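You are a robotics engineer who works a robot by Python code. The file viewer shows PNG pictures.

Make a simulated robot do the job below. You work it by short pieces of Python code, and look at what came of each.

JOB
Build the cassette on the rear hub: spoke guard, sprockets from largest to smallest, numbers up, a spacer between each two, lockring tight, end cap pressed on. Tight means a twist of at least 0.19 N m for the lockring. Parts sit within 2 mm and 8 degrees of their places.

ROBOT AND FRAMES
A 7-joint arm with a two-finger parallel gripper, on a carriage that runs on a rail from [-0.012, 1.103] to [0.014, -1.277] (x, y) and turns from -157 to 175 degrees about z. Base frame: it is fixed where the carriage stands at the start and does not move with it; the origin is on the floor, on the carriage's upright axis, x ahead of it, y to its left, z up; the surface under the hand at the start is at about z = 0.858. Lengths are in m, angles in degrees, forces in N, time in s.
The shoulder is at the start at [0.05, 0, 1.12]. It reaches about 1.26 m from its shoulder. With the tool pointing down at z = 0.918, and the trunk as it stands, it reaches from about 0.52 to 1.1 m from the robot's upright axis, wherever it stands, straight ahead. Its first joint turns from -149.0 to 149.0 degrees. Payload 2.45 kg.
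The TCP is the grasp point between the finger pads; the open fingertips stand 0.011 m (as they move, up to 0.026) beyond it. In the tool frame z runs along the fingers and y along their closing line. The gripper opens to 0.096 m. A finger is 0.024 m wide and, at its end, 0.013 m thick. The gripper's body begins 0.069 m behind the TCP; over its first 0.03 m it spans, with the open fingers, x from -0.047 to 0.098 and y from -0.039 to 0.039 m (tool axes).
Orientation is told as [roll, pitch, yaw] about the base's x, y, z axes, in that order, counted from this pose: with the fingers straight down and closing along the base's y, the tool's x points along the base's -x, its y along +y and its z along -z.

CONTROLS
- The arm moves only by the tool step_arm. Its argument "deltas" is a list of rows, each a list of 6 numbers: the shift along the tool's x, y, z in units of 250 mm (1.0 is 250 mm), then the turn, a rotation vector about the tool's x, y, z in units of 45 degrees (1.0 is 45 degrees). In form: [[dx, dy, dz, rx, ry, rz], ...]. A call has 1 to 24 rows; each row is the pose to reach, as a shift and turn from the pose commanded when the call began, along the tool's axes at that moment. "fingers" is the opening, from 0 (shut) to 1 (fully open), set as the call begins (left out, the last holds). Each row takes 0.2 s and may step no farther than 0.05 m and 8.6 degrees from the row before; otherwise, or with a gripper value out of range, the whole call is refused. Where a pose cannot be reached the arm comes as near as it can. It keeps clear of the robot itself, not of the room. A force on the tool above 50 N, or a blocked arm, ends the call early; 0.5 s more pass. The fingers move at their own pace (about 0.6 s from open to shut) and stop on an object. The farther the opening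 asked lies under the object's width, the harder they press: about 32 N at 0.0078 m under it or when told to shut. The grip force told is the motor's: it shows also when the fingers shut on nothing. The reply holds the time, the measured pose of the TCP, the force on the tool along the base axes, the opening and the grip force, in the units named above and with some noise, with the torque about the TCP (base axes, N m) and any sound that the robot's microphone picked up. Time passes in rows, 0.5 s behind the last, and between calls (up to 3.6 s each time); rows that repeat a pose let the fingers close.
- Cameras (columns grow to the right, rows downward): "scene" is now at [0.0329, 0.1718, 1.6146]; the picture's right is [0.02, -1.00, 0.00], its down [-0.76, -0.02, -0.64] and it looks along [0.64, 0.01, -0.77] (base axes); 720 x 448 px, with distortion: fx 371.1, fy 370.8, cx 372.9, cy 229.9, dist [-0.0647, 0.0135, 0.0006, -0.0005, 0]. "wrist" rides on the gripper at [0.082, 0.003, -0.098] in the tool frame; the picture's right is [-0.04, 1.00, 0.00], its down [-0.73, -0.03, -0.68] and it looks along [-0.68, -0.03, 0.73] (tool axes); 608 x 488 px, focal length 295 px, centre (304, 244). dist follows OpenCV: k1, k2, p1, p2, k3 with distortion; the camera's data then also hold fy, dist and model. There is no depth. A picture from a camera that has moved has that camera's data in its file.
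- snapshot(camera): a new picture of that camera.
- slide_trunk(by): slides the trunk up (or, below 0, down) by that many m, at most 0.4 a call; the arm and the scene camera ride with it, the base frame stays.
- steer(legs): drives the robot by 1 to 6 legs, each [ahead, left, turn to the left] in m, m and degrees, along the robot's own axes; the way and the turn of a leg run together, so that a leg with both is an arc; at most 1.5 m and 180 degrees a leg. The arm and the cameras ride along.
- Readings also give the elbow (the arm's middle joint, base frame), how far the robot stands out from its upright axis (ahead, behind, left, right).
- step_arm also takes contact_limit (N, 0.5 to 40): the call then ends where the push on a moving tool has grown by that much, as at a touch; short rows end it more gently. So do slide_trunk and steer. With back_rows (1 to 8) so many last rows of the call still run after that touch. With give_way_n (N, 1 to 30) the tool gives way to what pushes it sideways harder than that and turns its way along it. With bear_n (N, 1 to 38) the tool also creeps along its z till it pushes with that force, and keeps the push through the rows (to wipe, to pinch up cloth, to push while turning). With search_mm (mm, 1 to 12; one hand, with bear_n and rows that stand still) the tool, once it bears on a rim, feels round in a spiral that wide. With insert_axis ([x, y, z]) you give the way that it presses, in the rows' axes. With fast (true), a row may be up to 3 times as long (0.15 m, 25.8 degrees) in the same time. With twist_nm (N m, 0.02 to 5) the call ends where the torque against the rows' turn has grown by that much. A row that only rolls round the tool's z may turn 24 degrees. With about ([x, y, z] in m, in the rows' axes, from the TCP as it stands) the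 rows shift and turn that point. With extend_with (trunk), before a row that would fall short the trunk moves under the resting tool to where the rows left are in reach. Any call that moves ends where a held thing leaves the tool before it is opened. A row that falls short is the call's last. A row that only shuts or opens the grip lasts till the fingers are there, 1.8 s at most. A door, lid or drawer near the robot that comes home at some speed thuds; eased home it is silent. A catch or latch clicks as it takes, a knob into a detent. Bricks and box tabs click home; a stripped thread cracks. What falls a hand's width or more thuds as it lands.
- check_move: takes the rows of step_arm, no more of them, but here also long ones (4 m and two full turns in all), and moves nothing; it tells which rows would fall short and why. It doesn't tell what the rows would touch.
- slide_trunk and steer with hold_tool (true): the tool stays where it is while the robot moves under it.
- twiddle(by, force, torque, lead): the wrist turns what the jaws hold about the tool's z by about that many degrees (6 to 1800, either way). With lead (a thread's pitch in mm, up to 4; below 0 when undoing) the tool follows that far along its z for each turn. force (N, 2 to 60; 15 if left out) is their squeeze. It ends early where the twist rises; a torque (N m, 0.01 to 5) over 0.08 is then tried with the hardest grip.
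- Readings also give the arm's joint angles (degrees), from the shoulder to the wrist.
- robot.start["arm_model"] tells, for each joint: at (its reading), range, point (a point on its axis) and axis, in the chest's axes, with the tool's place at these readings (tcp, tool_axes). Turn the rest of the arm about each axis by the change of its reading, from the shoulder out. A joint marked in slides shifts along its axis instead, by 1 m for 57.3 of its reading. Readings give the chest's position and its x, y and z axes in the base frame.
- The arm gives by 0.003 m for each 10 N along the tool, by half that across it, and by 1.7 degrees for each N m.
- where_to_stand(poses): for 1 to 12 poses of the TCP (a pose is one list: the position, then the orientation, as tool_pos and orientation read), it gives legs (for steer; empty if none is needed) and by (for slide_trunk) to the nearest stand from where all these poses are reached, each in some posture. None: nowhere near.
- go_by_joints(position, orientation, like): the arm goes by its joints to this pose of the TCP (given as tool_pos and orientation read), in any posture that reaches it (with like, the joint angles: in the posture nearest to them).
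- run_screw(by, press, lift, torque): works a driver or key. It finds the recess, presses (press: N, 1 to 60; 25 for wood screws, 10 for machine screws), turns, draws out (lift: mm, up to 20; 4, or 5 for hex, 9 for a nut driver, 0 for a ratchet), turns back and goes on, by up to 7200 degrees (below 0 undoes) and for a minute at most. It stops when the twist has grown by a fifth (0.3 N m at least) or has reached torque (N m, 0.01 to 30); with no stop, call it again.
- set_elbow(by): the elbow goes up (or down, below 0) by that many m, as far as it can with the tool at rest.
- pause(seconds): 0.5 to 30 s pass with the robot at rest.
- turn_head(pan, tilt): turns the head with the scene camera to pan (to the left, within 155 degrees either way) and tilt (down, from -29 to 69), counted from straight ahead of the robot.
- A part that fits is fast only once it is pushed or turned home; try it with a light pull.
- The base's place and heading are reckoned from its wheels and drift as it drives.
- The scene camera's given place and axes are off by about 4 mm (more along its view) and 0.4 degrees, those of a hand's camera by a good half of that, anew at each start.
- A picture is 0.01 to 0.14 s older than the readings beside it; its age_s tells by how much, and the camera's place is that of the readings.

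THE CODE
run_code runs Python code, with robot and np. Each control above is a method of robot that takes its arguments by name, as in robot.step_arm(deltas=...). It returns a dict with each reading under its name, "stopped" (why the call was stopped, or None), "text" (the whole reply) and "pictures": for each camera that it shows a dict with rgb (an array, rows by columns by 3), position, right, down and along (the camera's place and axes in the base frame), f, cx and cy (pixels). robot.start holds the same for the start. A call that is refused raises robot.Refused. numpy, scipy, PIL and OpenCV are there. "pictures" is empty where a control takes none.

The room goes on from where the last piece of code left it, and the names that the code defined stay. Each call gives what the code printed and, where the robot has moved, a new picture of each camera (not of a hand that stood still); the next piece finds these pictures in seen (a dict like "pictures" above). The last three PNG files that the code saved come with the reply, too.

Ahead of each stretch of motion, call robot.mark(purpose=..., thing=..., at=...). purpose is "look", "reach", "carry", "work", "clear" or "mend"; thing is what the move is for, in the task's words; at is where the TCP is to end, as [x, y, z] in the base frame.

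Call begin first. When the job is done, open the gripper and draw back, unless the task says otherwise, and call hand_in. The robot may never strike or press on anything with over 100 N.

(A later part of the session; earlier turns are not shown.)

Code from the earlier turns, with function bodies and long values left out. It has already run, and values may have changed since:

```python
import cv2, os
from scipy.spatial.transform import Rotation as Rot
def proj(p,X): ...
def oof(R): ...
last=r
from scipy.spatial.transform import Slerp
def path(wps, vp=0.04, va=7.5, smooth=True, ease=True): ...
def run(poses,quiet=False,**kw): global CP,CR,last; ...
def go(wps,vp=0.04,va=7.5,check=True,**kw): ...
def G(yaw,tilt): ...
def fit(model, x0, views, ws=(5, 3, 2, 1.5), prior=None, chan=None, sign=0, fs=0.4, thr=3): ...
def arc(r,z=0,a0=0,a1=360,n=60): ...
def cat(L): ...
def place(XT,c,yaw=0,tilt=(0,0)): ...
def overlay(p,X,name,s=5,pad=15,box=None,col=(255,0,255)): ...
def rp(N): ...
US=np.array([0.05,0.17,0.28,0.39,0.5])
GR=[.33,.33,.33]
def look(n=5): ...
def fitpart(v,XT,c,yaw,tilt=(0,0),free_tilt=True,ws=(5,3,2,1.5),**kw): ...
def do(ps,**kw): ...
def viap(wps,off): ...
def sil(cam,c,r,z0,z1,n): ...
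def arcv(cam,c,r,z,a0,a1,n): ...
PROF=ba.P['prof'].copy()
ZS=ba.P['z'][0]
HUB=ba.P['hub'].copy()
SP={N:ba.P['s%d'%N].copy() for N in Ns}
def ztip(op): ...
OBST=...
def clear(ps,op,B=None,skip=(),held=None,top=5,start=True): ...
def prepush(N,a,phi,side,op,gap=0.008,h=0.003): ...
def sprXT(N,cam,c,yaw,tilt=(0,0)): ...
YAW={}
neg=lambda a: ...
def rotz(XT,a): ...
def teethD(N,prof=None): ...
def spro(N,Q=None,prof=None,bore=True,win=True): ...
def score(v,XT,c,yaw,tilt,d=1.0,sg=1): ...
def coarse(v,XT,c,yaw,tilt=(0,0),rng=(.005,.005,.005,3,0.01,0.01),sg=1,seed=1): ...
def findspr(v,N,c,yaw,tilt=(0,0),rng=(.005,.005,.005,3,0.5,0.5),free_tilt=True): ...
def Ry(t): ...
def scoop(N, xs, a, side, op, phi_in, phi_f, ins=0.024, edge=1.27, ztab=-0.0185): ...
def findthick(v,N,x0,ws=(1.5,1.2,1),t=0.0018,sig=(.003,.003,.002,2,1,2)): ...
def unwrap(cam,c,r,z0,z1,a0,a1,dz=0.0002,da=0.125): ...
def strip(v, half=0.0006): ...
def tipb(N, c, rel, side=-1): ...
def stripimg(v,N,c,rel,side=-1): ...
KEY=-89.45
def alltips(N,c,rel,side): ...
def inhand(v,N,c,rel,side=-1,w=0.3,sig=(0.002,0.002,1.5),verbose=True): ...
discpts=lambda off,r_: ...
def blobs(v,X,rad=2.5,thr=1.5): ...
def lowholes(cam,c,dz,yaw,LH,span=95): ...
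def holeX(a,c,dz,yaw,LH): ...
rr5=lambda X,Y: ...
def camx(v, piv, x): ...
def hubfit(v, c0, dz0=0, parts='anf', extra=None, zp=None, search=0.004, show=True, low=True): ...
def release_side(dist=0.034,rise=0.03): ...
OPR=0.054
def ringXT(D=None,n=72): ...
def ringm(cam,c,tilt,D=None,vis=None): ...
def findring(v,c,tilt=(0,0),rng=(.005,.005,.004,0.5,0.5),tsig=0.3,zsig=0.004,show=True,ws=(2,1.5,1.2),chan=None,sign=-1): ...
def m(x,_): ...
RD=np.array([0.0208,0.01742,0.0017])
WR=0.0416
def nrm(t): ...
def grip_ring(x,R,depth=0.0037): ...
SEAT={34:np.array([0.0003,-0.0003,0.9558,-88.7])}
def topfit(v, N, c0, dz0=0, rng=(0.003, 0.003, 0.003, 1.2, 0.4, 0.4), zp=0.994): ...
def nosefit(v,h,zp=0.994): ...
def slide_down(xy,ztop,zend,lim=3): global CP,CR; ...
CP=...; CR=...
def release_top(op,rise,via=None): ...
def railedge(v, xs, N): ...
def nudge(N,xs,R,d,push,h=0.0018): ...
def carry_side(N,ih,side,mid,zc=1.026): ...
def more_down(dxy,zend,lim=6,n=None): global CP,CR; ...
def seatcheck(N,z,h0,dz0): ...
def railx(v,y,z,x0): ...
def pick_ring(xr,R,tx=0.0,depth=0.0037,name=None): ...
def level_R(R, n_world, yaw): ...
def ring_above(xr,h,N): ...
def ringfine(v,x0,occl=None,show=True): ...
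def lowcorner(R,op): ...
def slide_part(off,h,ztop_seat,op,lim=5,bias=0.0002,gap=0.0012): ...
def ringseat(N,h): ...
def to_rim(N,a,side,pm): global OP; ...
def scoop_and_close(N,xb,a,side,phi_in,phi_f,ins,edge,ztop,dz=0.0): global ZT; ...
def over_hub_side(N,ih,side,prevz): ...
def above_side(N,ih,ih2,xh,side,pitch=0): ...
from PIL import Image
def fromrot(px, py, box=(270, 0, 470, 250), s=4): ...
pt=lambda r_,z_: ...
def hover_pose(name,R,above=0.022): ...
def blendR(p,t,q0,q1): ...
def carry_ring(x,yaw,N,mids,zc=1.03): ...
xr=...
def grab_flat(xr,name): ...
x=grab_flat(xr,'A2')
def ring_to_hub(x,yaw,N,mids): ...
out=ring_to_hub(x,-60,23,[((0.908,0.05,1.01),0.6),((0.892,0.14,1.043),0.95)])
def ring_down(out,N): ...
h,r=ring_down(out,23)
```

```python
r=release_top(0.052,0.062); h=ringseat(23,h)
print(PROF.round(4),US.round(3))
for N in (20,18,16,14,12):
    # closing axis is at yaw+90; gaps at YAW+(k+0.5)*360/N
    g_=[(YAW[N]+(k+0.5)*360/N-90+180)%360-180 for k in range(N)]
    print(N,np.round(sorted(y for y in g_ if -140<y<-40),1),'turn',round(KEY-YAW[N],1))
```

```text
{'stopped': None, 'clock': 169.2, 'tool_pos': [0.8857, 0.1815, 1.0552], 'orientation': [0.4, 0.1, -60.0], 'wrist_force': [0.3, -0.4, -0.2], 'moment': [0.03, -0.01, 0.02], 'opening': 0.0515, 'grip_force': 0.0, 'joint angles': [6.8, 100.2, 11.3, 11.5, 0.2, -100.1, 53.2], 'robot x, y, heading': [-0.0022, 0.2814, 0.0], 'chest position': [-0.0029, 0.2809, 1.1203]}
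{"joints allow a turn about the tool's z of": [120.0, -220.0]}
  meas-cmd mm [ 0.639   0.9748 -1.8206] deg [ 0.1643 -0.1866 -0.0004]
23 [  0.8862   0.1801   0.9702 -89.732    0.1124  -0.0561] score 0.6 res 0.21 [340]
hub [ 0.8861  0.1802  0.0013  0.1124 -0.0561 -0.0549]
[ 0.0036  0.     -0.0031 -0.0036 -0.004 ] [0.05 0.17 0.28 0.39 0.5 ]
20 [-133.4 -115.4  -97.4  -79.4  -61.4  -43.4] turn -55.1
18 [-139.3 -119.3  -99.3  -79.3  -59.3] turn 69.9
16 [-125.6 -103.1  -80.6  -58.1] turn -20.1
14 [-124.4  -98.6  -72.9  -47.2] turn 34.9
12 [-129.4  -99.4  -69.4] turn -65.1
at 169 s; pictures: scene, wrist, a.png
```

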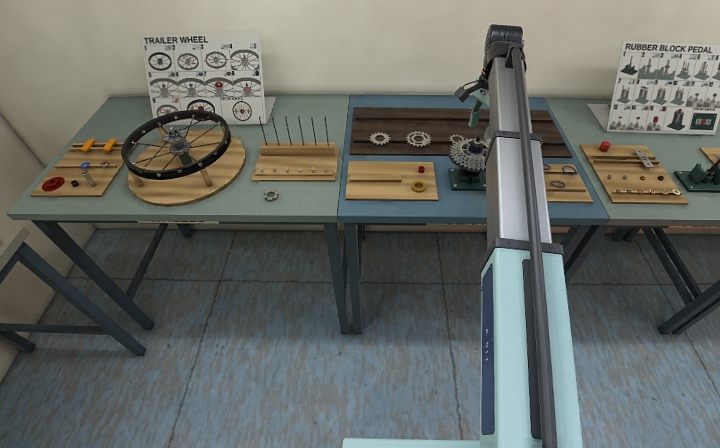

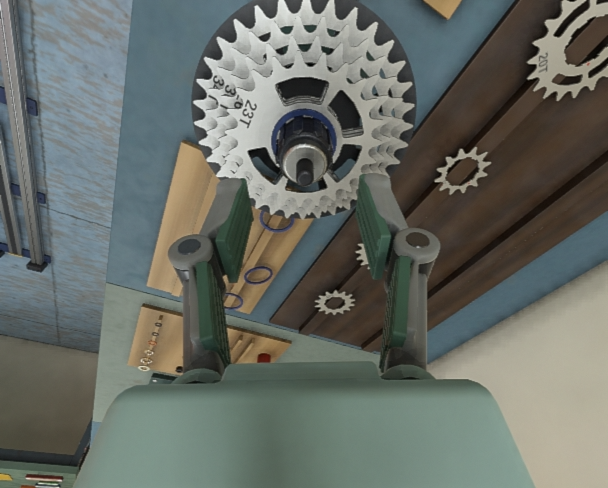

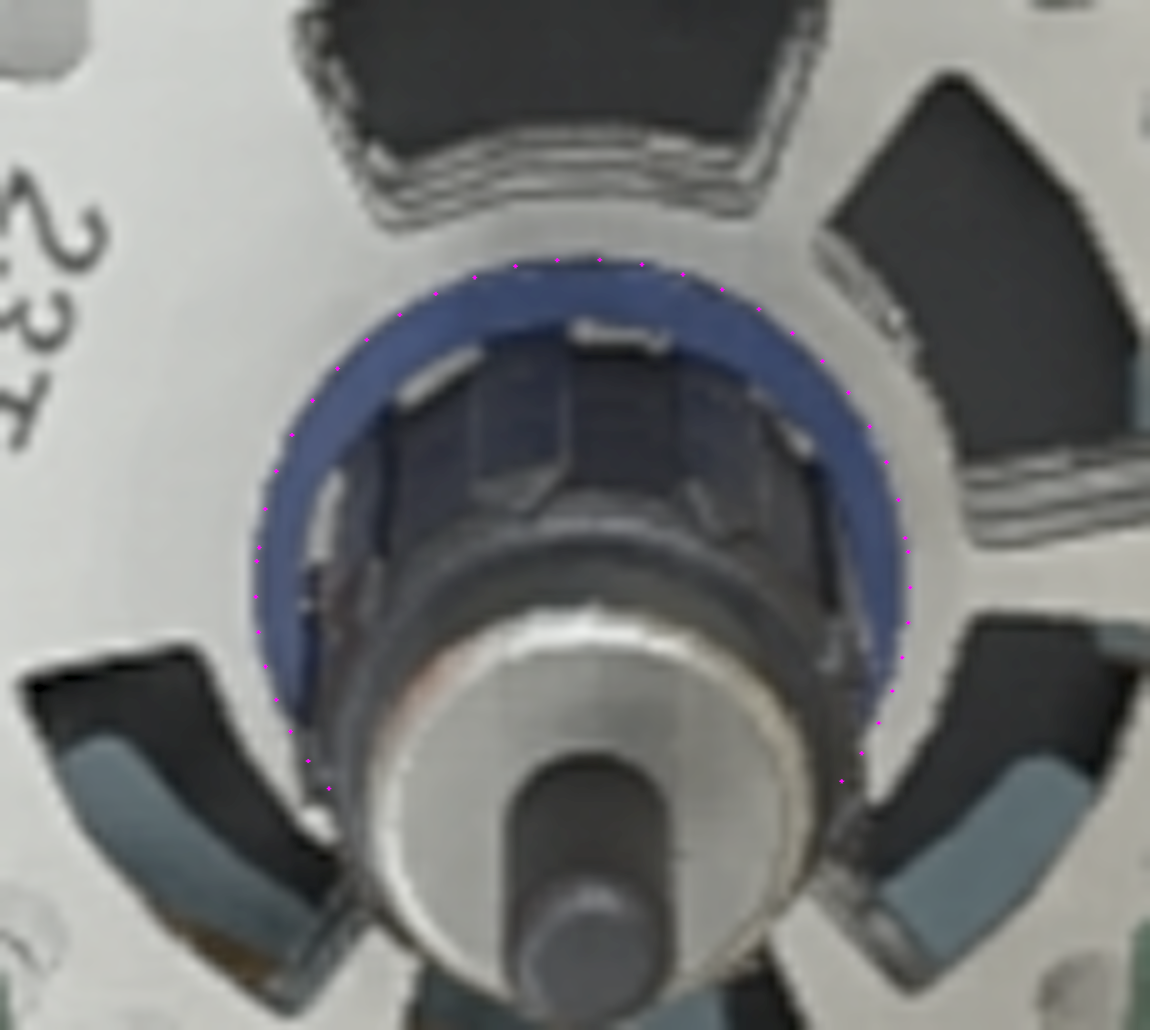

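```python
def gapyaw(N,ys,near): 
    p_=360/N; y0=ys-90; return y0+np.round((near-y0)/p_)*p_
def WS(N): return 2*(rp(N)+0.0036)*np.cos(np.pi/N-0.05*2*np.pi/N)
def hover_spr(N,near,op,mids,lean=0,above=0.02):
    yaw=gapyaw(N,YAW[N],near); R=G(yaw,lean); ph=np.r_[SP[N][:2],ZS+above]-R@np.array([0,0,ztip(op)])
    sl=Slerp([0,1],Rot.from_matrix([CR,R]))
    ps=path([(m_,sl(t).as_matrix()) for m_,t in mids]+[(ph,R)],0.04,7.5); cl=clear(ps,op,top=4); print(yaw,len(ps),cl)
    if cl[0][1]<8: return None
    robot.mark(purpose='reach',thing='%d-tooth sprocket'%N,at=list(map(float,ph)))
    r=do(ps,fingers=min(1,op/0.096))
    if r is None: return None
    v=look(); xs=findspr(v,N,np.r_[SP[N][:2],ZS],YAW[N])
    overlay(v,place(spro(N),xs[:3],xs[3],xs[4:])[0],'a.png',None,pad=30); return xs
print(WS(20))
xs=hover_spr(20,-55,0.096,[((0.95,0.235,1.055),0.3),((1.05,0.31,0.97),0.85)])
```

```text
0.08750240532122401
-52.38815540986634 9 [(('finger', 20), np.float64(20.4), 9), (('finger', 'axle'), np.float64(27.3), 2.3), (('finger', 'nearrail'), np.float64(29.3), 9), (('finger', 'boards'), np.float64(31.4), 9)]
{'stopped': None, 'clock': 171.5, 'tool_pos': [1.0718, 0.3251, 0.9033], 'orientation': [0.1, -0.3, -52.5], 'wrist_force': [-0.1, 0.2, -0.4], 'moment': [0.01, -0.04, 0.04], 'opening': 0.096, 'grip_force': 0.0, 'joint angles': [-2.5, 90.0, 16.1, 16.3, -0.1, -89.8, 55.0], 'robot x, y, heading': [-0.0022, 0.2813, 0.0], 'chest position': [-0.0029, 0.2808, 1.1203]}
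{"joints allow a turn about the tool's z of": [110.0, -220.0]}
  meas-cmd mm [2.2757 0.8853 1.6869] deg [-0.1769 -0.2621 -0.1116]
20 [  1.0685   0.3227   0.8691 -34.132    0.0161   0.1483] score 0.95 res 0.18 [304]
at 172 s; pictures: scene, wrist, a.png
```

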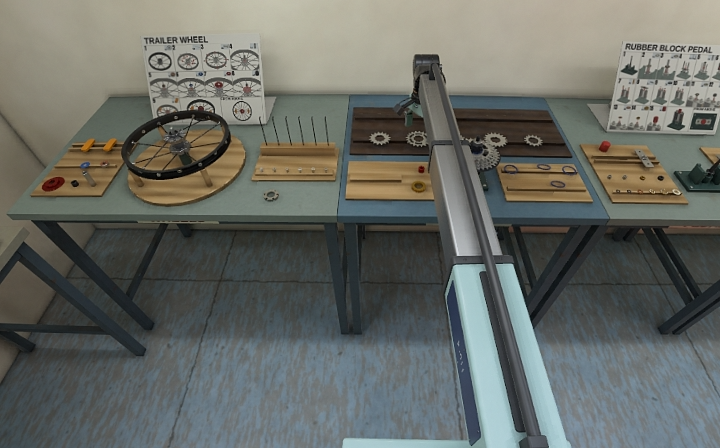

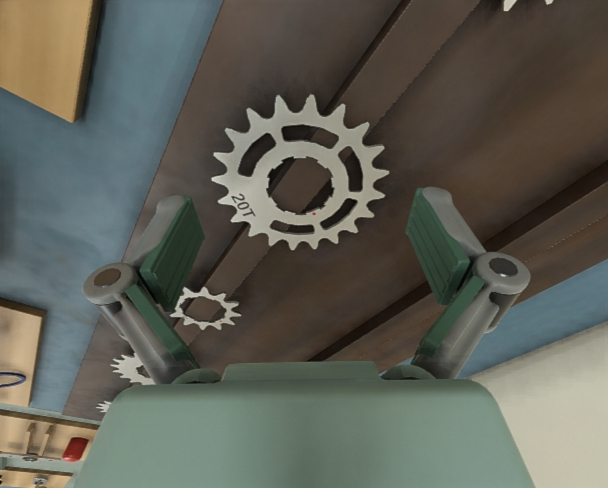

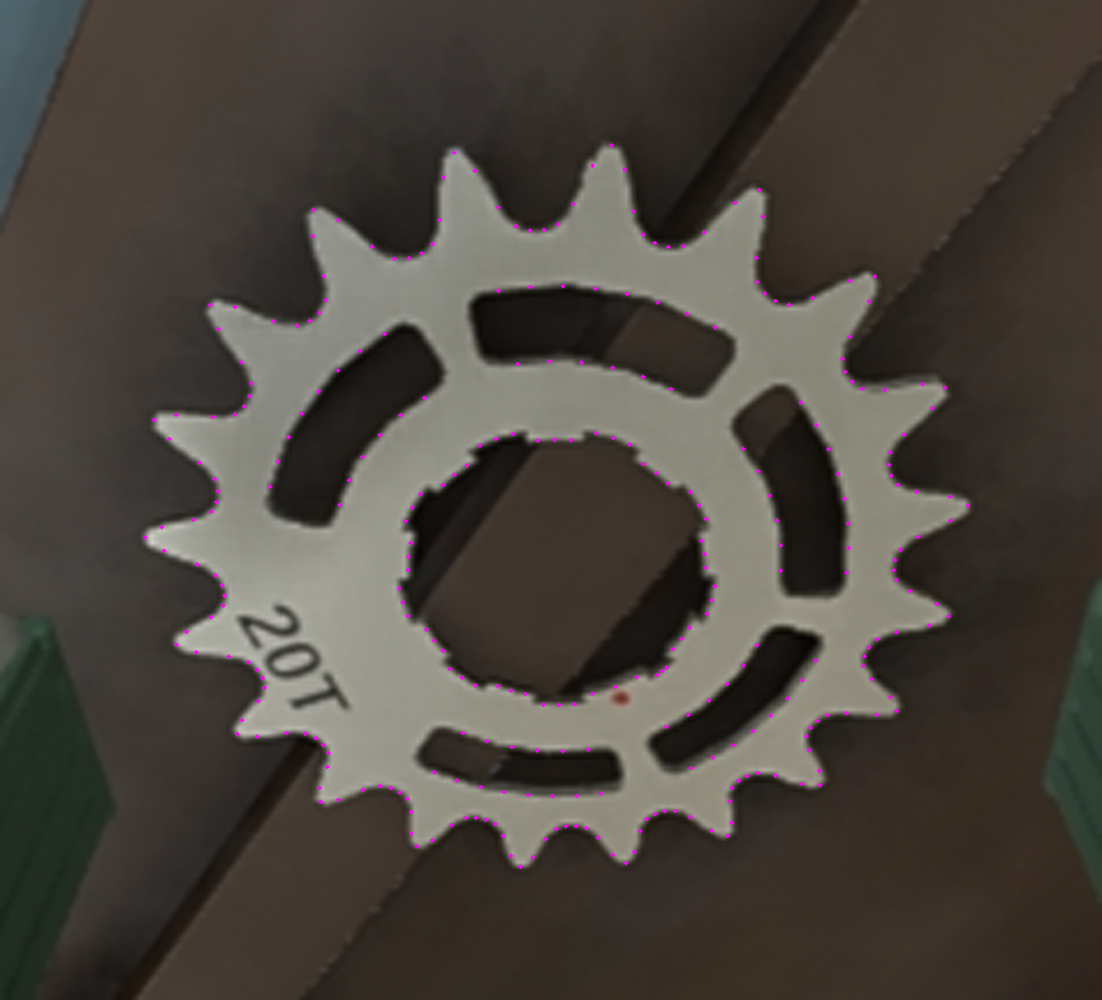

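```python
def down_spr(N,xs,op,near,lean=0,depth=0.0045):
    yaw=gapyaw(N,xs[3],near); R=G(yaw,lean); mid=xs[:3]-[0,0,0.0009]
    gp=mid-R@np.array([0,0,ztip(WS(N))-depth]); OBST.pop(N,None)
    ps=path([(gp+(CP-gp)*[0.15,0.15,0.55],R),(gp,R)],0.007); print(clear(ps,op,top=3))
    robot.mark(purpose='reach',thing='%d-tooth sprocket'%N,at=list(map(float,gp)))
    r=run(ps,contact_limit=4)
    v=look(); x=findspr(v,N,xs[:3],xs[3],rng=(.003,.003,.003,1,.5,.5)); t=CR.T@(x[:3]-[0,0,0.0009]-CP); print('mid in tool',t,'depth mm',(ztip(WS(N))-t[2])*1000)
    overlay(v,place(spro(N),x[:3],x[3],x[4:])[0],'a.png',None,pad=40); return x,t
x,t=down_spr(20,xs,0.096,-52)
```

```text
[(('finger', 'boards'), np.float64(7.8), 5), (('finger', 'table'), np.float64(15.5), 5), (('finger', 'nearrail'), np.float64(19.1), 5)]
{'stopped': None, 'clock': 173.1, 'tool_pos': [1.0693, 0.3235, 0.8785], 'orientation': [0.1, -0.2, -52.1], 'wrist_force': [-0.3, -0.2, -0.4], 'moment': [-0.01, 0.01, 0.0], 'opening': 0.096, 'grip_force': 0.1, 'joint angles': [-2.4, 88.6, 16.0, 16.3, 0.0, -88.4, 54.4], 'robot x, y, heading': [-0.0022, 0.2814, 0.0], 'chest position': [-0.0028, 0.2809, 1.1203]}
{"joints allow a turn about the tool's z of": [110.0, -220.0]}
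  meas-cmd mm [0.7739 0.7981 0.5329] deg [-0.0964 -0.2017  0.0322]
20 [  1.0685   0.3229   0.8703 -34.3412   0.0545   0.1559] score 0.92 res 0.16 [304]
mid in tool [0.0002 0.0001 0.0085] depth mm 5.733291063188179
at 173 s; pictures: scene, wrist, a.png
```

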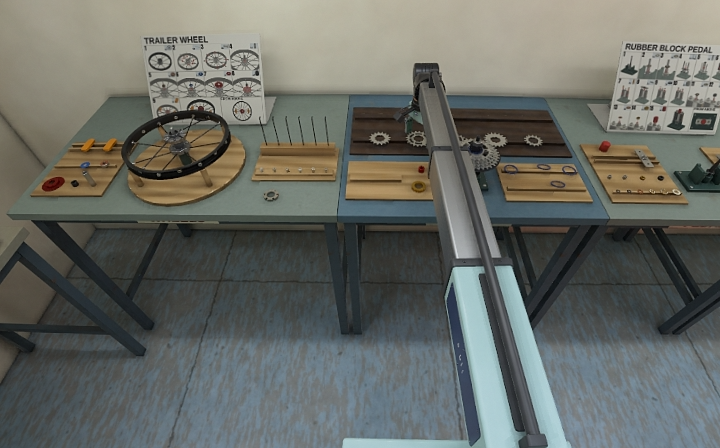

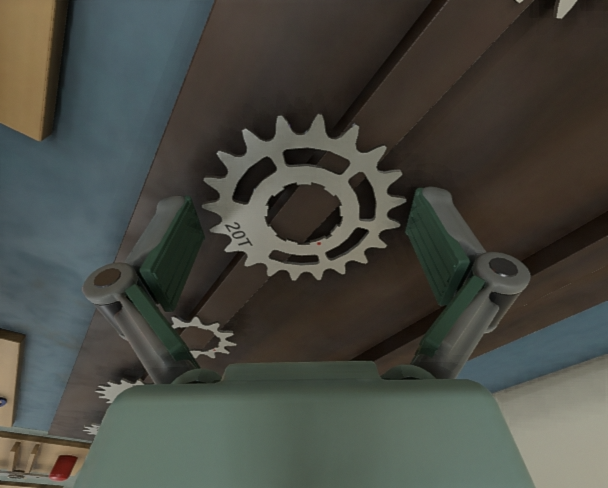

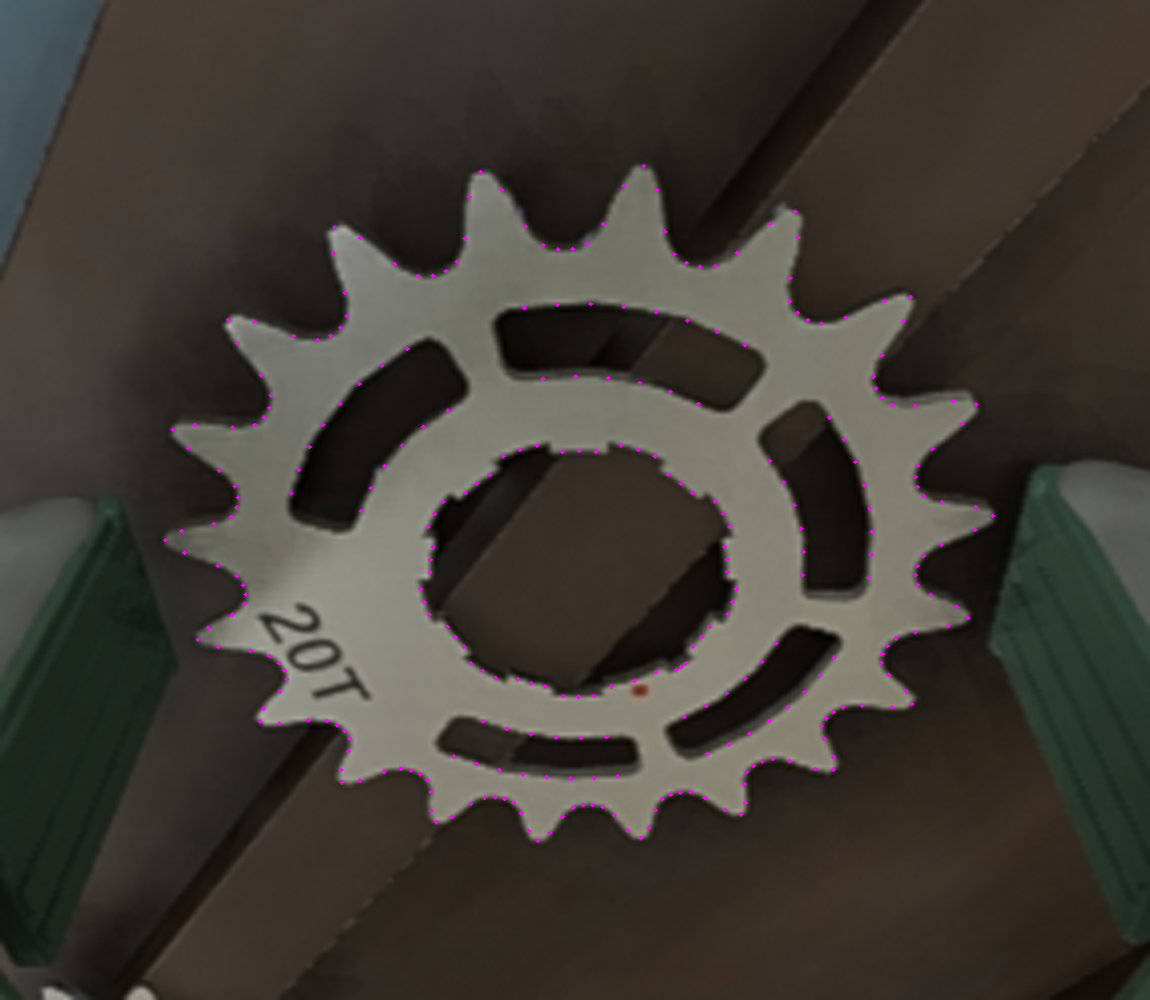

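```python
def close_spr(N,x,cmd):
    r=run([(CP,CR)],fingers=cmd/0.096)
    v=look(); x=findspr(v,N,x[:3],x[3],x[4:6],rng=(.002,.002,.002,2,2,2)); t=CR.T@(x[:3]-CP); print('top in tool',t,'depth mm',(ztip(r['opening'])-t[2]-0.0009)*1000)
    overlay(v,place(spro(N),x[:3],x[3],x[4:])[0],'a.png',None,pad=40); return x
x=close_spr(20,x,0.081)
```

```text
{'stopped': None, 'clock': 174.0, 'tool_pos': [1.0692, 0.3236, 0.8787], 'orientation': [0.1, -0.2, -52.1], 'wrist_force': [-0.5, 0.0, -0.7], 'moment': [0.02, 0.03, -0.01], 'opening': 0.0859, 'grip_force': 15.7, 'joint angles': [-2.4, 88.6, 16.0, 16.3, -0.1, -88.4, 54.4], 'robot x, y, heading': [-0.0022, 0.2814, 0.0], 'chest position': [-0.0029, 0.2809, 1.1203]}
{'mean force': [-0.02, 0.02, 0.37], "joints allow a turn about the tool's z of": [110.0, -220.0]}
  meas-cmd mm [0.6739 0.8981 0.7329] deg [-0.0964 -0.2017  0.0322]
20 [  1.0683   0.3228   0.8704 -34.6238   0.0239  -0.0091] score 0.88 res 0.15 [288]
top in tool [ 0.0002 -0.0001  0.0076] depth mm 6.400002315012946
at 174 s; pictures: scene, wrist, a.png
```

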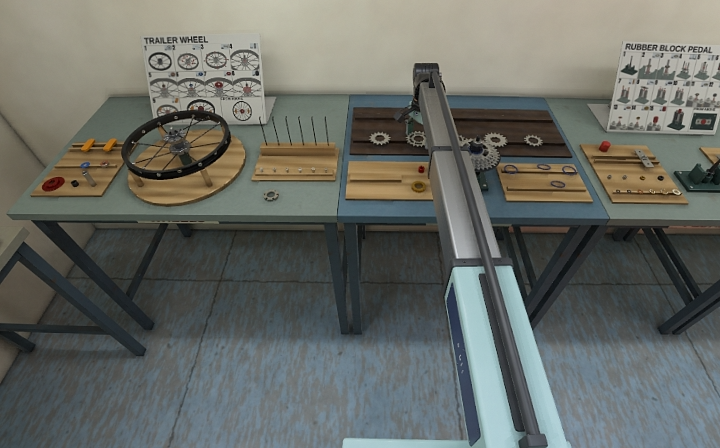

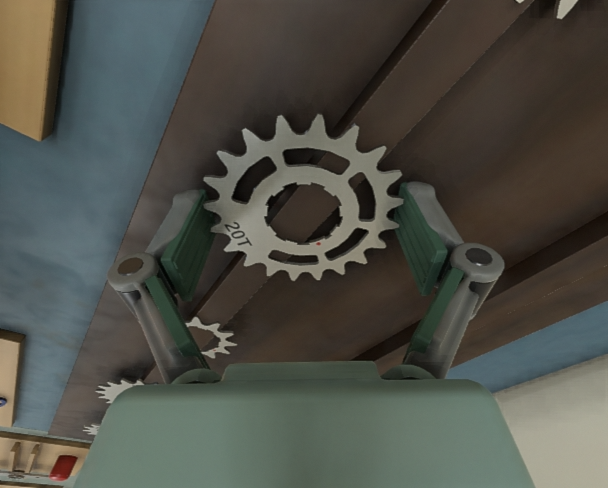

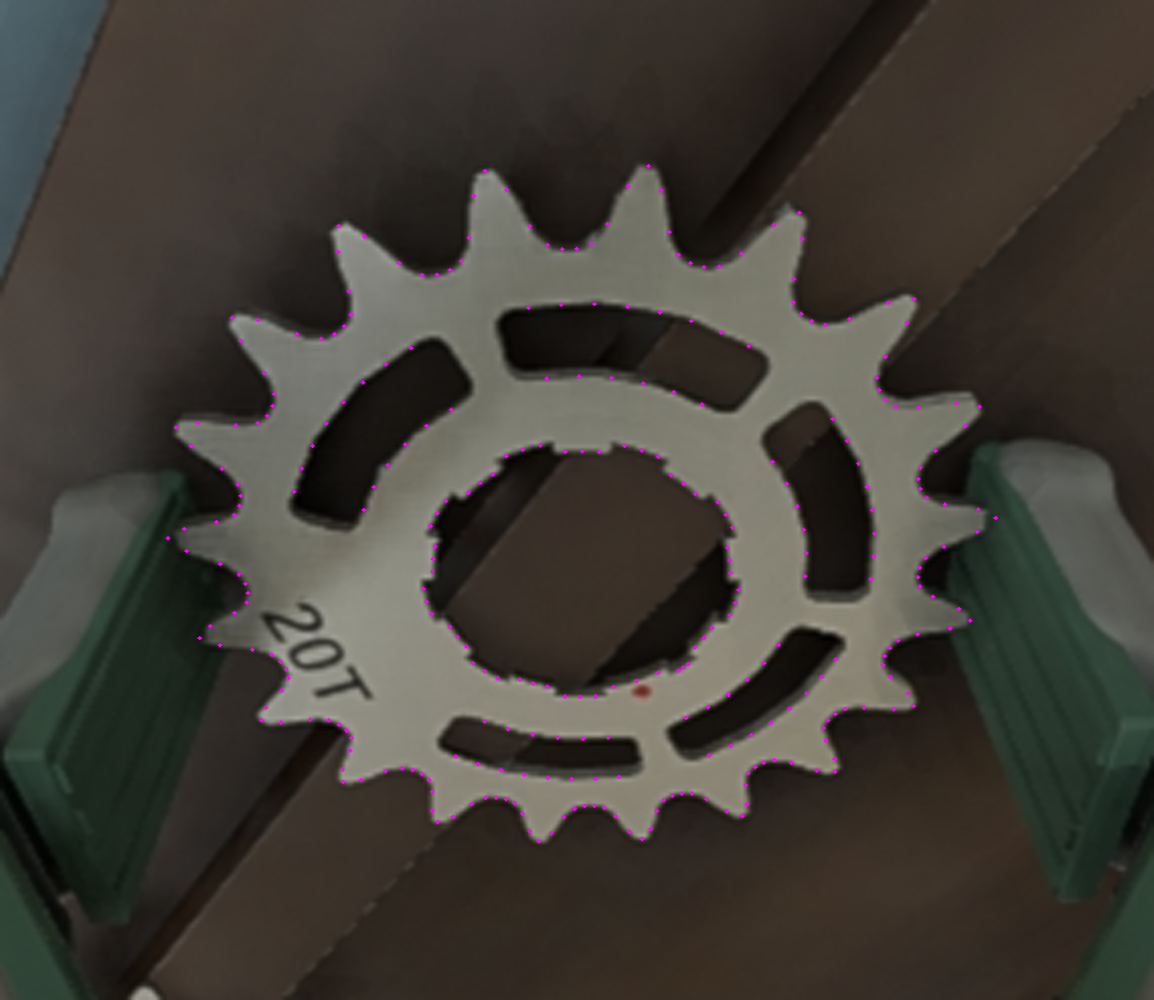

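```python
KEY=-89.5
def spr_pose(x): return Rot.from_rotvec(np.radians([x[4],x[5],0])).as_matrix()@Rot.from_euler('z',x[3],degrees=True).as_matrix()
def to_x(p,Rs):
    n=Rs[:,2]; ax=np.cross([0,0,1],n); rv=ax/(np.linalg.norm(ax)+1e-12)*np.arcsin(min(1,np.linalg.norm(ax))); Rz_=Rot.from_rotvec(rv).as_matrix().T@Rs
    return np.r_[p,np.degrees(np.arctan2(Rz_[1,0],Rz_[0,0])),np.degrees(rv[:2])]
def carry_top(N,x,mids,zc=1.028):
    off=CR.T@(x[:3]-CP); Rel=CR.T@spr_pose(x); R=Rot.from_euler('z',KEY,degrees=True).as_matrix()@Rel.T
    sl=Slerp([0,1],Rot.from_matrix([CR,R]))
    wps=viap([(x[:3]+[-0.004,0,0.05],CR.copy())]+[(m_,sl(t).as_matrix()) for m_,t in mids]+[((0.886,0.1815,zc),R)],off)
    a=np.linspace(0,6.28,24); held=off+(np.c_[np.cos(a),np.sin(a),0*a]*(rp(N)+0.004))@Rel.T
    ps=path(wps,0.035,7); cl=clear(ps[1:],last['opening'],held=held,start=False,top=4); print(len(ps),cl,oof(R))
    if cl[0][1]<8: return None
    robot.mark(purpose='carry',thing='%d-tooth sprocket'%N,at=list(map(float,ps[-1][0])))
    r=do(ps); return off,Rel
held=carry_top(20,x,[((1.0,0.27,1.01),0.5),((0.92,0.205,1.04),0.92)])
```

```text
11 [(('held', 'axle'), np.float64(20.2), 7.3), (('finger', 'axle'), np.float64(22.2), 7.3), (('finger', 'hub'), np.float64(28.2), 7.7), (('held', 'hub'), np.float64(32.0), 6.3)] [  -0.0218   -0.0133 -107.0082]
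{'stopped': None, 'clock': 176.8, 'tool_pos': [0.8865, 0.1827, 1.0357], 'orientation': [0.2, 0.1, -107.0], 'wrist_force': [-0.1, 0.2, -0.9], 'moment': [-0.02, -0.01, -0.03], 'opening': 0.0859, 'grip_force': 15.4, 'joint angles': [6.6, 98.9, 11.2, 11.4, 0.0, -98.7, 100.3], 'robot x, y, heading': [-0.0022, 0.2814, 0.0], 'chest position': [-0.0028, 0.2809, 1.1203]}
{"joints allow a turn about the tool's z of": [70.0, -270.0]}
  meas-cmd mm [0.4877 1.4146 0.0936] deg [ 0.0435 -0.2453  0.008 ]
at 177 s; pictures: scene, wrist
```

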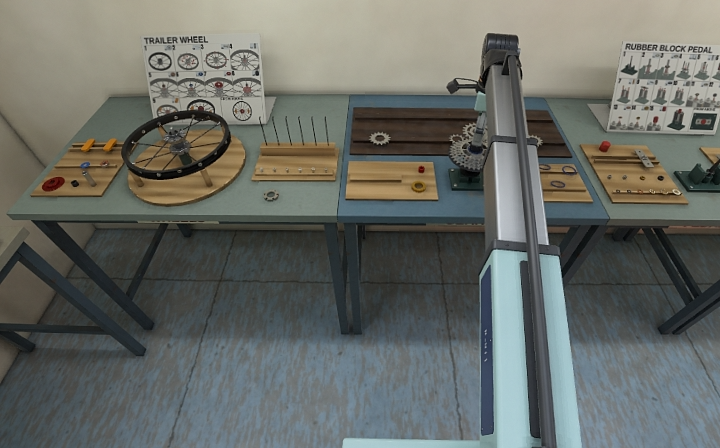

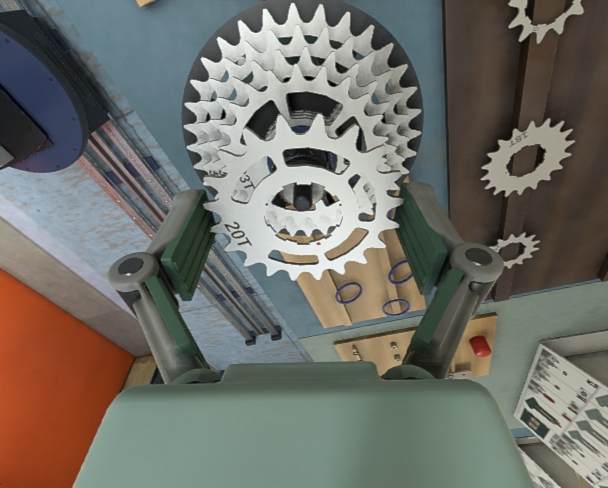

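```python
def heldmask(v,N,xh_,above=None):
    m=np.zeros(v['mask'].shape,np.uint8)
    X=np.vstack([place(arc(rp(N)+0.0042,z_),xh_[:3],xh_[3],xh_[4:6])[0] for z_ in(0,-0.0018)])
    cv2.fillConvexPoly(m,cv2.convexHull(proj(v,X).round().astype(np.int32)),1); m=cv2.dilate(m,np.ones((5,5)))
    b=np.ones_like(m)
    for z_ in(0,-0.0018):
        q=np.zeros_like(m); cv2.fillConvexPoly(q,cv2.convexHull(proj(v,place(arc(0.0158,z_),xh_[:3],xh_[3],xh_[4:6])[0]).round().astype(np.int32)),1); b&=q
    return m>0,cv2.erode(b,np.ones((3,3)))>0
def stackXT(Ns):
    return cat([place(teethD(N),np.r_[SEAT[N][:2],SEAT[N][2]-0.994],SEAT[N][3]) for N in Ns])
def stackfit(v,c0,dz0,mask=None,Ns=None,rng=(.003,.003,.003,1,.4,.4)):
    Ns=Ns or sorted(SEAT); q=dict(v); q['mask']=v['mask']|mask if mask is not None else v['mask']; q.pop('_g',None); q.pop('_lin',None); XT=stackXT(Ns)
    x,s_=coarse(q,XT,np.r_[c0,0.994+dz0],0,(0,0),rng)
    x,e,n=fit(lambda x,_:(q,)+place(XT,x[:3],x[3],x[4:6]),x,[q],ws=(1.5,1.2,1),prior=lambda x:x[4:6]/0.25*2,chan=GR,sign=1)
    h=np.r_[x[:2],x[2]-0.994,x[4:6],x[3]]; print('stack',h,round(s_,2),round(e,2),n); v['_stack']=place(XT,x[:3],x[3],x[4:6])[0]; return h
def heldfit(v,N,held):
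    off,Rel=held; x0=to_x(CP+CR@off,CR@Rel); q=dict(v); q.pop('_lin',None)
    x,e,n=fitpart(q,spro(N),x0[:3],x0[3],x0[4:6],True,ws=(1.5,1.2,1)); print('held',x,round(e,2),n,'shift in tool mm',CR.T@(x[:3]-x0[:3])*1000,'deg',x[3:]-x0[3:]); return x,x0
def axlefit(v,h,xh_=None,N=None,free_z=False):
    q=dict(v); q.pop('_lin',None); mk=v['mask'].copy()
    def m(x,_):
        dz=x[2]; return (q,)+cat([sil(q,x[:2],0.0047,1.002+dz,1.012+dz,8),arcv(q,x[:2],0.0044,1.0147+dz,100,260,12),arcv(q,x[:2],0.0047,1.0+dz,-75,75,10),arcv(q,x[:2],0.0122,0.9995+dz,95,150,8),arcv(q,x[:2],0.0122,0.9995+dz,210,265,8)])
    if xh_ is not None and xh_[2]>1.0:
        hm,bore=heldmask(v,N,xh_); mk|=hm&~bore
    q['mask']=mk
    x,e,n=fit(m,h[:3],[q],ws=(2,1.5,1.2),prior=lambda x:np.r_[(x[2]-h[2])/(0.002 if free_z else 0.00002)]); print('axle',x,round(e,2),n); v['_nose']=m(x,0)[1]; return x
v=look(); xk,x0=heldfit(v,20,held); hm,bore=heldmask(v,20,xk); h=stackfit(v,[0.886,0.1812],0,hm); ha=axlefit(v,h,xk,20)
Image.fromarray(overlay(v,np.vstack([v['_stack'][::2],v['_nose'],place(spro(20),xk[:3],xk[3],xk[4:])[0]]),None,4,box=(170,0,440,290))).save('a.png')
```

```text
held [  0.886    0.1815   1.0279 -89.5141   0.0667  -0.0006] 0.18 [288] shift in tool mm [-0.0142 -0.0031  0.0877] deg [-0.0141  0.0667 -0.0006]
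stack [ 0.8846  0.1788  0.0001 -0.0111  0.1923 -0.716 ] 0.35 0.35 [422]
axle [0.8847 0.179  0.0001] 0.13 [40]
at 177 s; pictures: a.png
```

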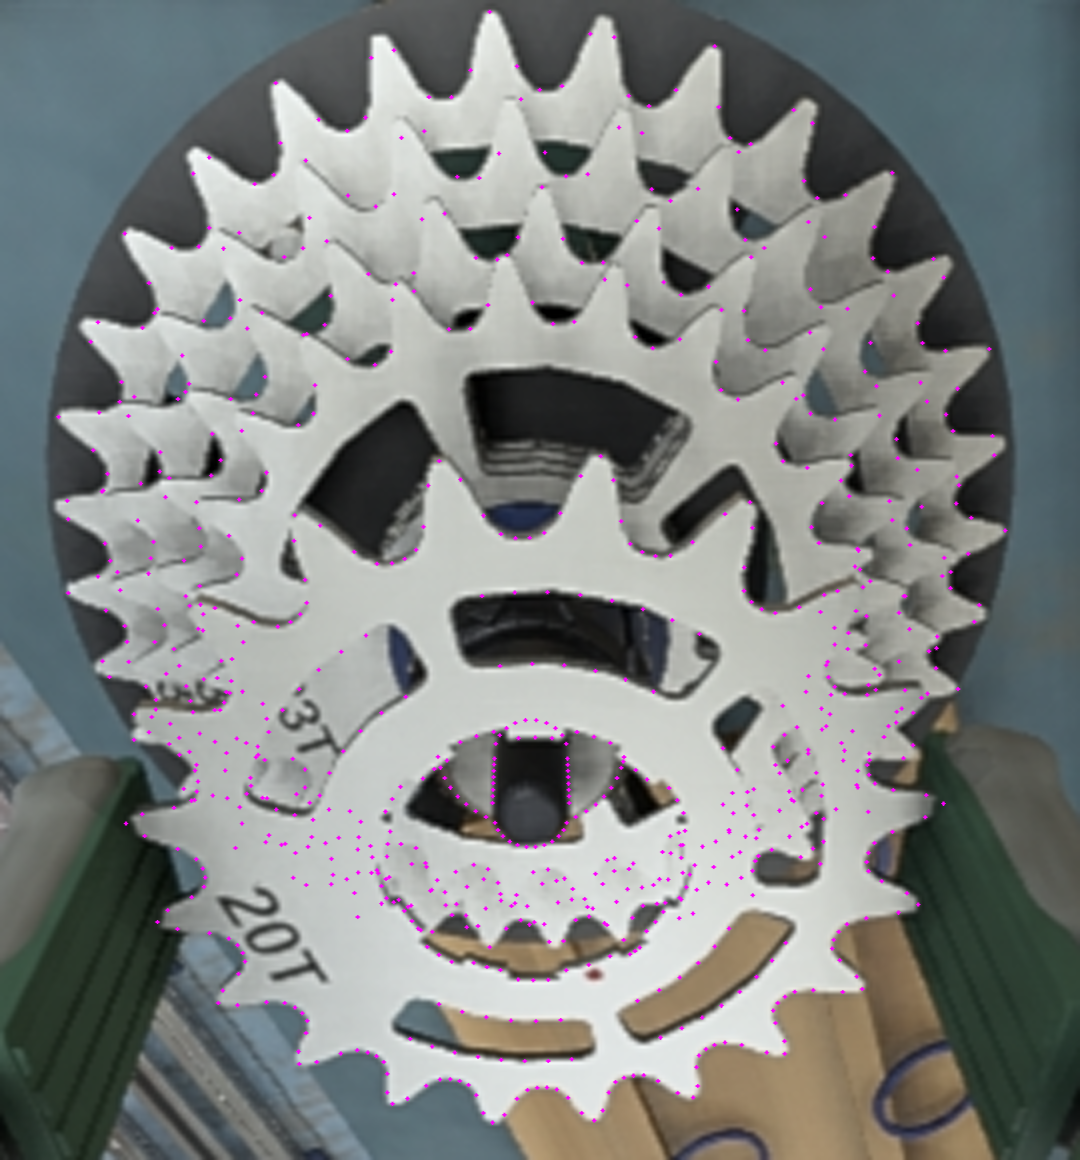

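```python
q=dict(v); q['mask']=v['mask']|hm; q.pop('_lin',None)
for N in (34,30,26,23):
    XT=teethD(N)
    xx,e,n=fit(lambda x,_:(q,)+place(XT,x[:3],x[3],h[3:5]),np.r_[h[:2],SEAT[N][2]+h[2],-89.5],[q],ws=(1.5,1.2,1),chan=GR,sign=1)
    print(N,(xx[:3]-np.r_[ha[:2],h[2]]).round(4),xx[3].round(2),round(e,2),n,SEAT[N])
```

```text
34 [-0.0001 -0.0005  0.9558] -89.56 0.19 [170] [  0.0003  -0.0003   0.9558 -88.7   ]
30 [ 0.0001 -0.0003  0.9599] -88.94 0.16 [133] [  0.0002  -0.0001   0.9602 -89.4823]
26 [-0.0001 -0.0003  0.9643] -89.85 0.21 [104] [ -0.0002   0.0002   0.9647 -89.53  ]
23 [-0.     -0.0004  0.9687] -89.82 0.16 [78] [  0.0001  -0.0001   0.9688 -89.6771]
at 177 s; pictures: none, as the robot has not moved
```

```python
SEAT[34][3]=-89.56; SEAT[30][3]=-88.95; SEAT[26][3]=-89.8; SEAT[23][3]=-89.75
for N in SEAT: SEAT[N][:2]=0
def measure_top(N,held,c0,dz0,box=(170,0,440,290)):
    v=look(); xk,x0=heldfit(v,N,held); hm,bore=heldmask(v,N,xk); h=stackfit(v,c0,dz0,hm); ha=axlefit(v,h,xk,N)
    Image.fromarray(overlay(v,np.vstack([v['_stack'][::2],v['_nose'],place(spro(N),xk[:3],xk[3],xk[4:])[0]]),None,4,box=box)).save('a.png')
    hh=np.r_[(h[:2]*0.3+ha[:2]*0.7),h[2:]]; c=(xk[:3]+x0[:3])/2; print('d mm',(hh[:2]-c[:2])*1000,'yaw err',KEY+h[5]-xk[3])
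    return hh,xk,x0
def above_top(N,held,h,yawc=0.0):
    off,Rel=held; R=Rot.from_euler('z',KEY+yawc,degrees=True).as_matrix()@Rel.T
    r=go([(np.r_[h[:2],0.992+0.0058+min(h[2],0.0005)]-R@off,R)],vp=0.012)
    return measure_top(N,held,h[:2],min(h[2],0.0005))
h,xk,x0=above_top(20,held,np.r_[ha[:2],h[2:]])
```

```text
{'stopped': None, 'clock': 178.0, 'tool_pos': [0.8864, 0.1793, 1.005], 'orientation': [0.2, 0.0, -107.0], 'wrist_force': [0.3, 0.0, -2.6], 'moment': [0.0, 0.0, -0.01], 'opening': 0.0859, 'grip_force': 15.7, 'joint angles': [6.9, 96.8, 11.1, 11.3, 0.0, -96.7, 100.0], 'robot x, y, heading': [-0.0022, 0.2814, 0.0], 'chest position': [-0.0028, 0.2809, 1.1203]}
{"joints allow a turn about the tool's z of": [70.0, -270.0]}
  meas-cmd mm [ 1.6635  0.5265 -0.5444] deg [-0.0521 -0.216   0.0082]
held [  0.8847   0.1789   0.9977 -89.5109  -0.0596   0.0369] 0.18 [286] shift in tool mm [-0.0976 -0.0144  0.2093] deg [-0.0109 -0.0596  0.0369]
stack [ 0.8846  0.1808  0.0001 -0.035   0.1351  0.0739] 0.37 0.26 [475]
axle [0.8845 0.181  0.0001] 0.24 [54]
d mm [-0.1705  1.972 ] yaw err 0.08480051795194754
at 178 s; pictures: scene, wrist, a.png
```

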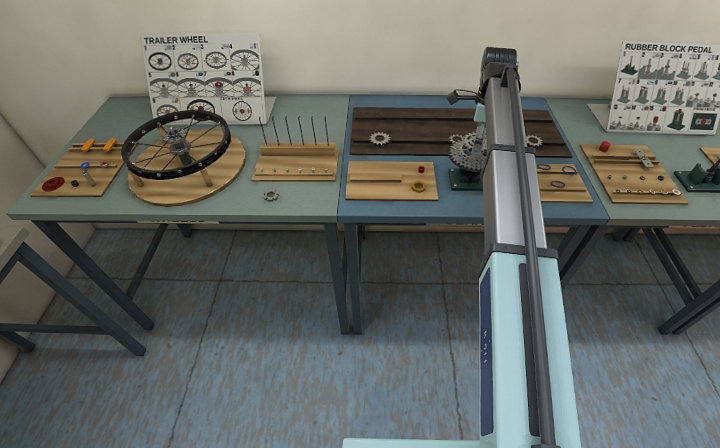

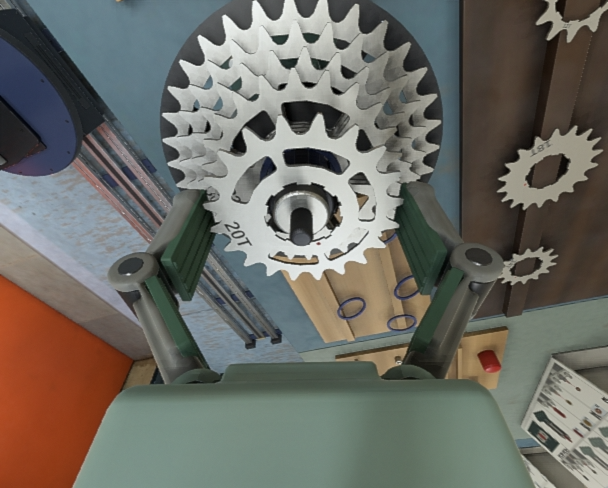

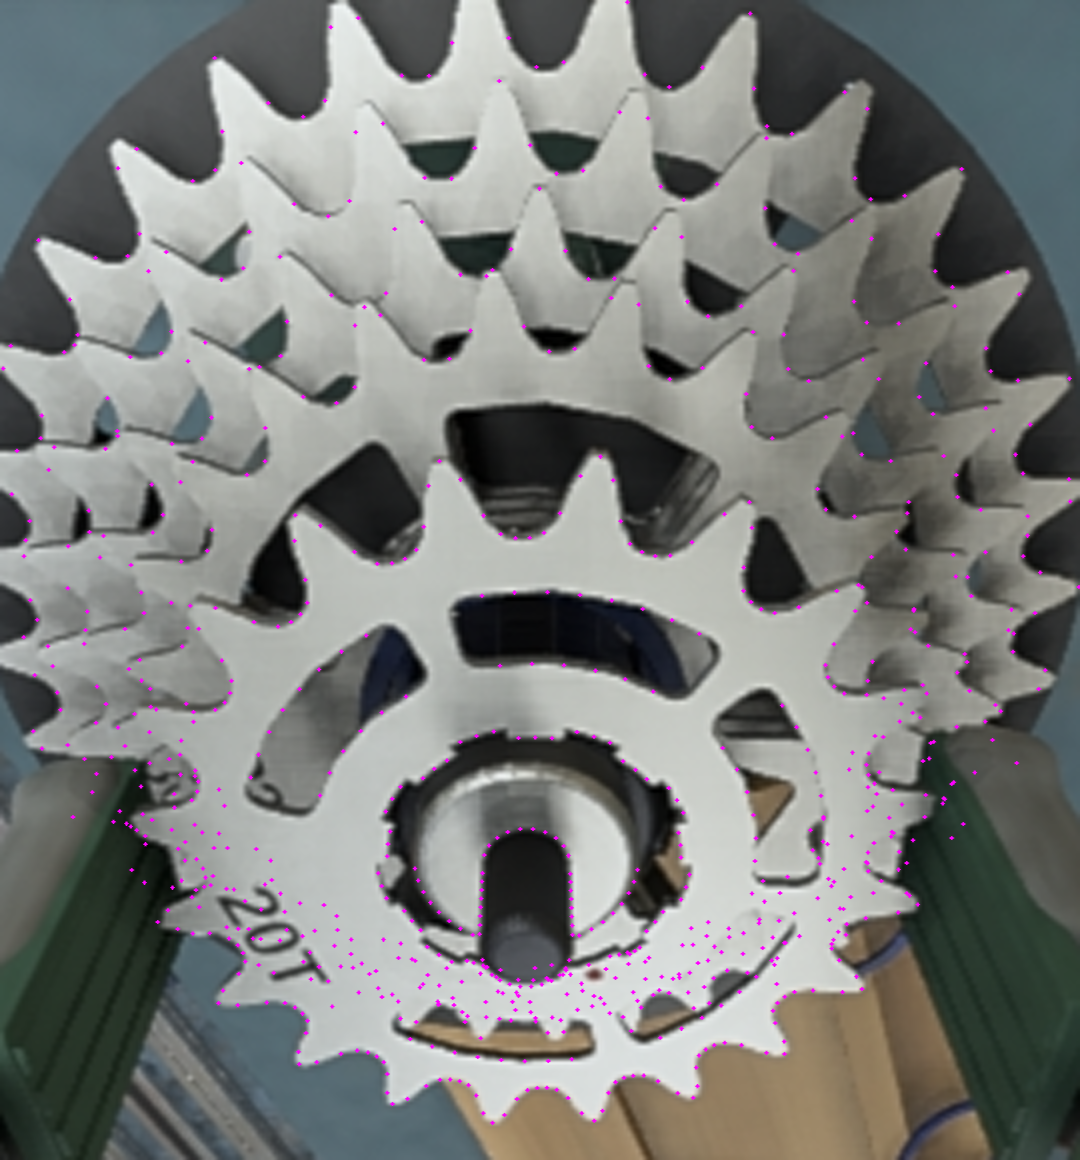

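```python
def slide_spr(N,held,h,prevN,gap=0.0018,lim=5):
    off,Rel=held; return slide_part(off,h,SEAT[prevN][2],last['opening'],lim=lim,bias=0.0,gap=gap)
r,zend=slide_spr(20,held,h,23); print(CP,zend)
```

```text
{'stopped': None, 'clock': 179.9, 'tool_pos': [0.8862, 0.181, 0.9839], 'orientation': [0.2, 0.0, -107.0], 'wrist_force': [0.1, -0.2, -0.1], 'moment': [-0.01, 0.01, -0.01], 'opening': 0.0859, 'grip_force': 15.9, 'joint angles': [6.8, 95.5, 11.0, 11.2, 0.0, -95.4, 100.2], 'robot x, y, heading': [-0.0022, 0.2814, 0.0], 'chest position': [-0.0028, 0.2808, 1.1203]}
{"joints allow a turn about the tool's z of": [70.0, -270.0]}
  meas-cmd mm [ 1.6552  0.2991 -1.7368] deg [-0.0521 -0.216   0.0082]
[0.8845 0.1807 0.9856] 0.9856368243951186
at 180 s; pictures: scene, wrist
```

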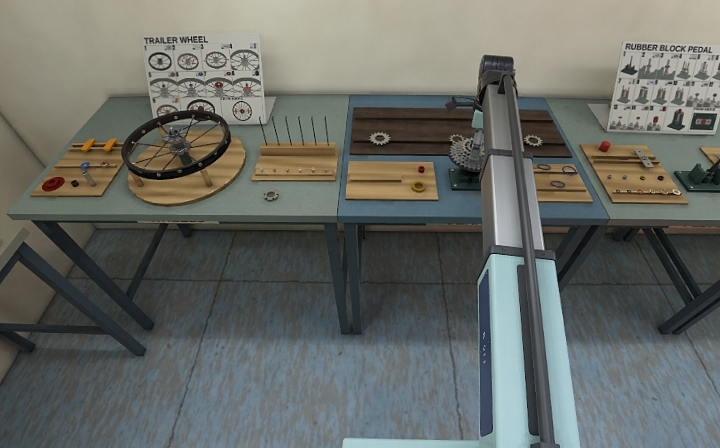

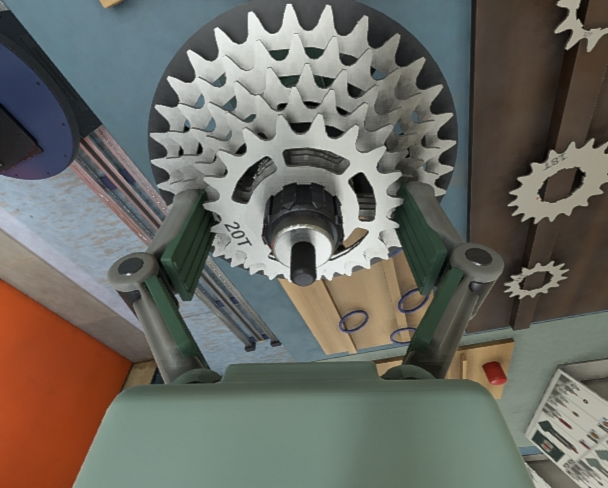

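```python
def sprseat(N,prevN,h):
    v=look(); z=SEAT[prevN][2]+0.00435
    hm,_=heldmask(v,N,np.r_[h[:2],z,KEY,0,0]); h=stackfit(v,h[:2],0.0005,hm)
    x=findspr(v,N,np.r_[h[:2],z+h[2]],KEY,rng=(.001,.001,.003,2,2,2)); SEAT[N]=np.r_[0,0,x[2]-h[2],x[3]-h[5]]
    print('seat',SEAT[N],'expected',z,'off mm',(x[:2]-h[:2])*1000,'tilt',x[4:]-h[3:5]); OBST['s%d'%N]=(HUB,rp(N)+0.004,SEAT[N][2]-0.002,SEAT[N][2])
    overlay(v,place(spro(N),x[:3],x[3],x[4:])[0],'a.png',None,pad=30); return h
r=release_top(0.096,0.056); h=sprseat(20,23,h)
```

```text
{'stopped': None, 'clock': 181.8, 'tool_pos': [0.8849, 0.1812, 1.0413], 'orientation': [0.2, 0.0, -107.0], 'wrist_force': [-0.3, 0.2, -0.3], 'moment': [-0.01, -0.03, -0.01], 'opening': 0.0958, 'grip_force': 0.0, 'joint angles': [6.8, 99.2, 11.2, 11.4, 0.0, -99.1, 100.1], 'robot x, y, heading': [-0.0022, 0.2814, 0.0], 'chest position': [-0.0029, 0.2808, 1.1203]}
{"joints allow a turn about the tool's z of": [70.0, -270.0]}
  meas-cmd mm [ 0.3552  0.4991 -0.3368] deg [-0.0521 -0.216   0.0082]
stack [ 0.8844  0.1811  0.0008 -0.1669  0.2362  0.0684] 0.54 0.25 [732]
20 [  0.8841   0.1809   0.9738 -90.3365   0.1181   0.2454] score 0.67 res 0.16 [269]
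seat [  0.       0.       0.973  -90.4049] expected 0.9731941149505517 off mm [-0.2836 -0.2348] tilt [0.285  0.0092]
at 182 s; pictures: scene, wrist, a.png
```

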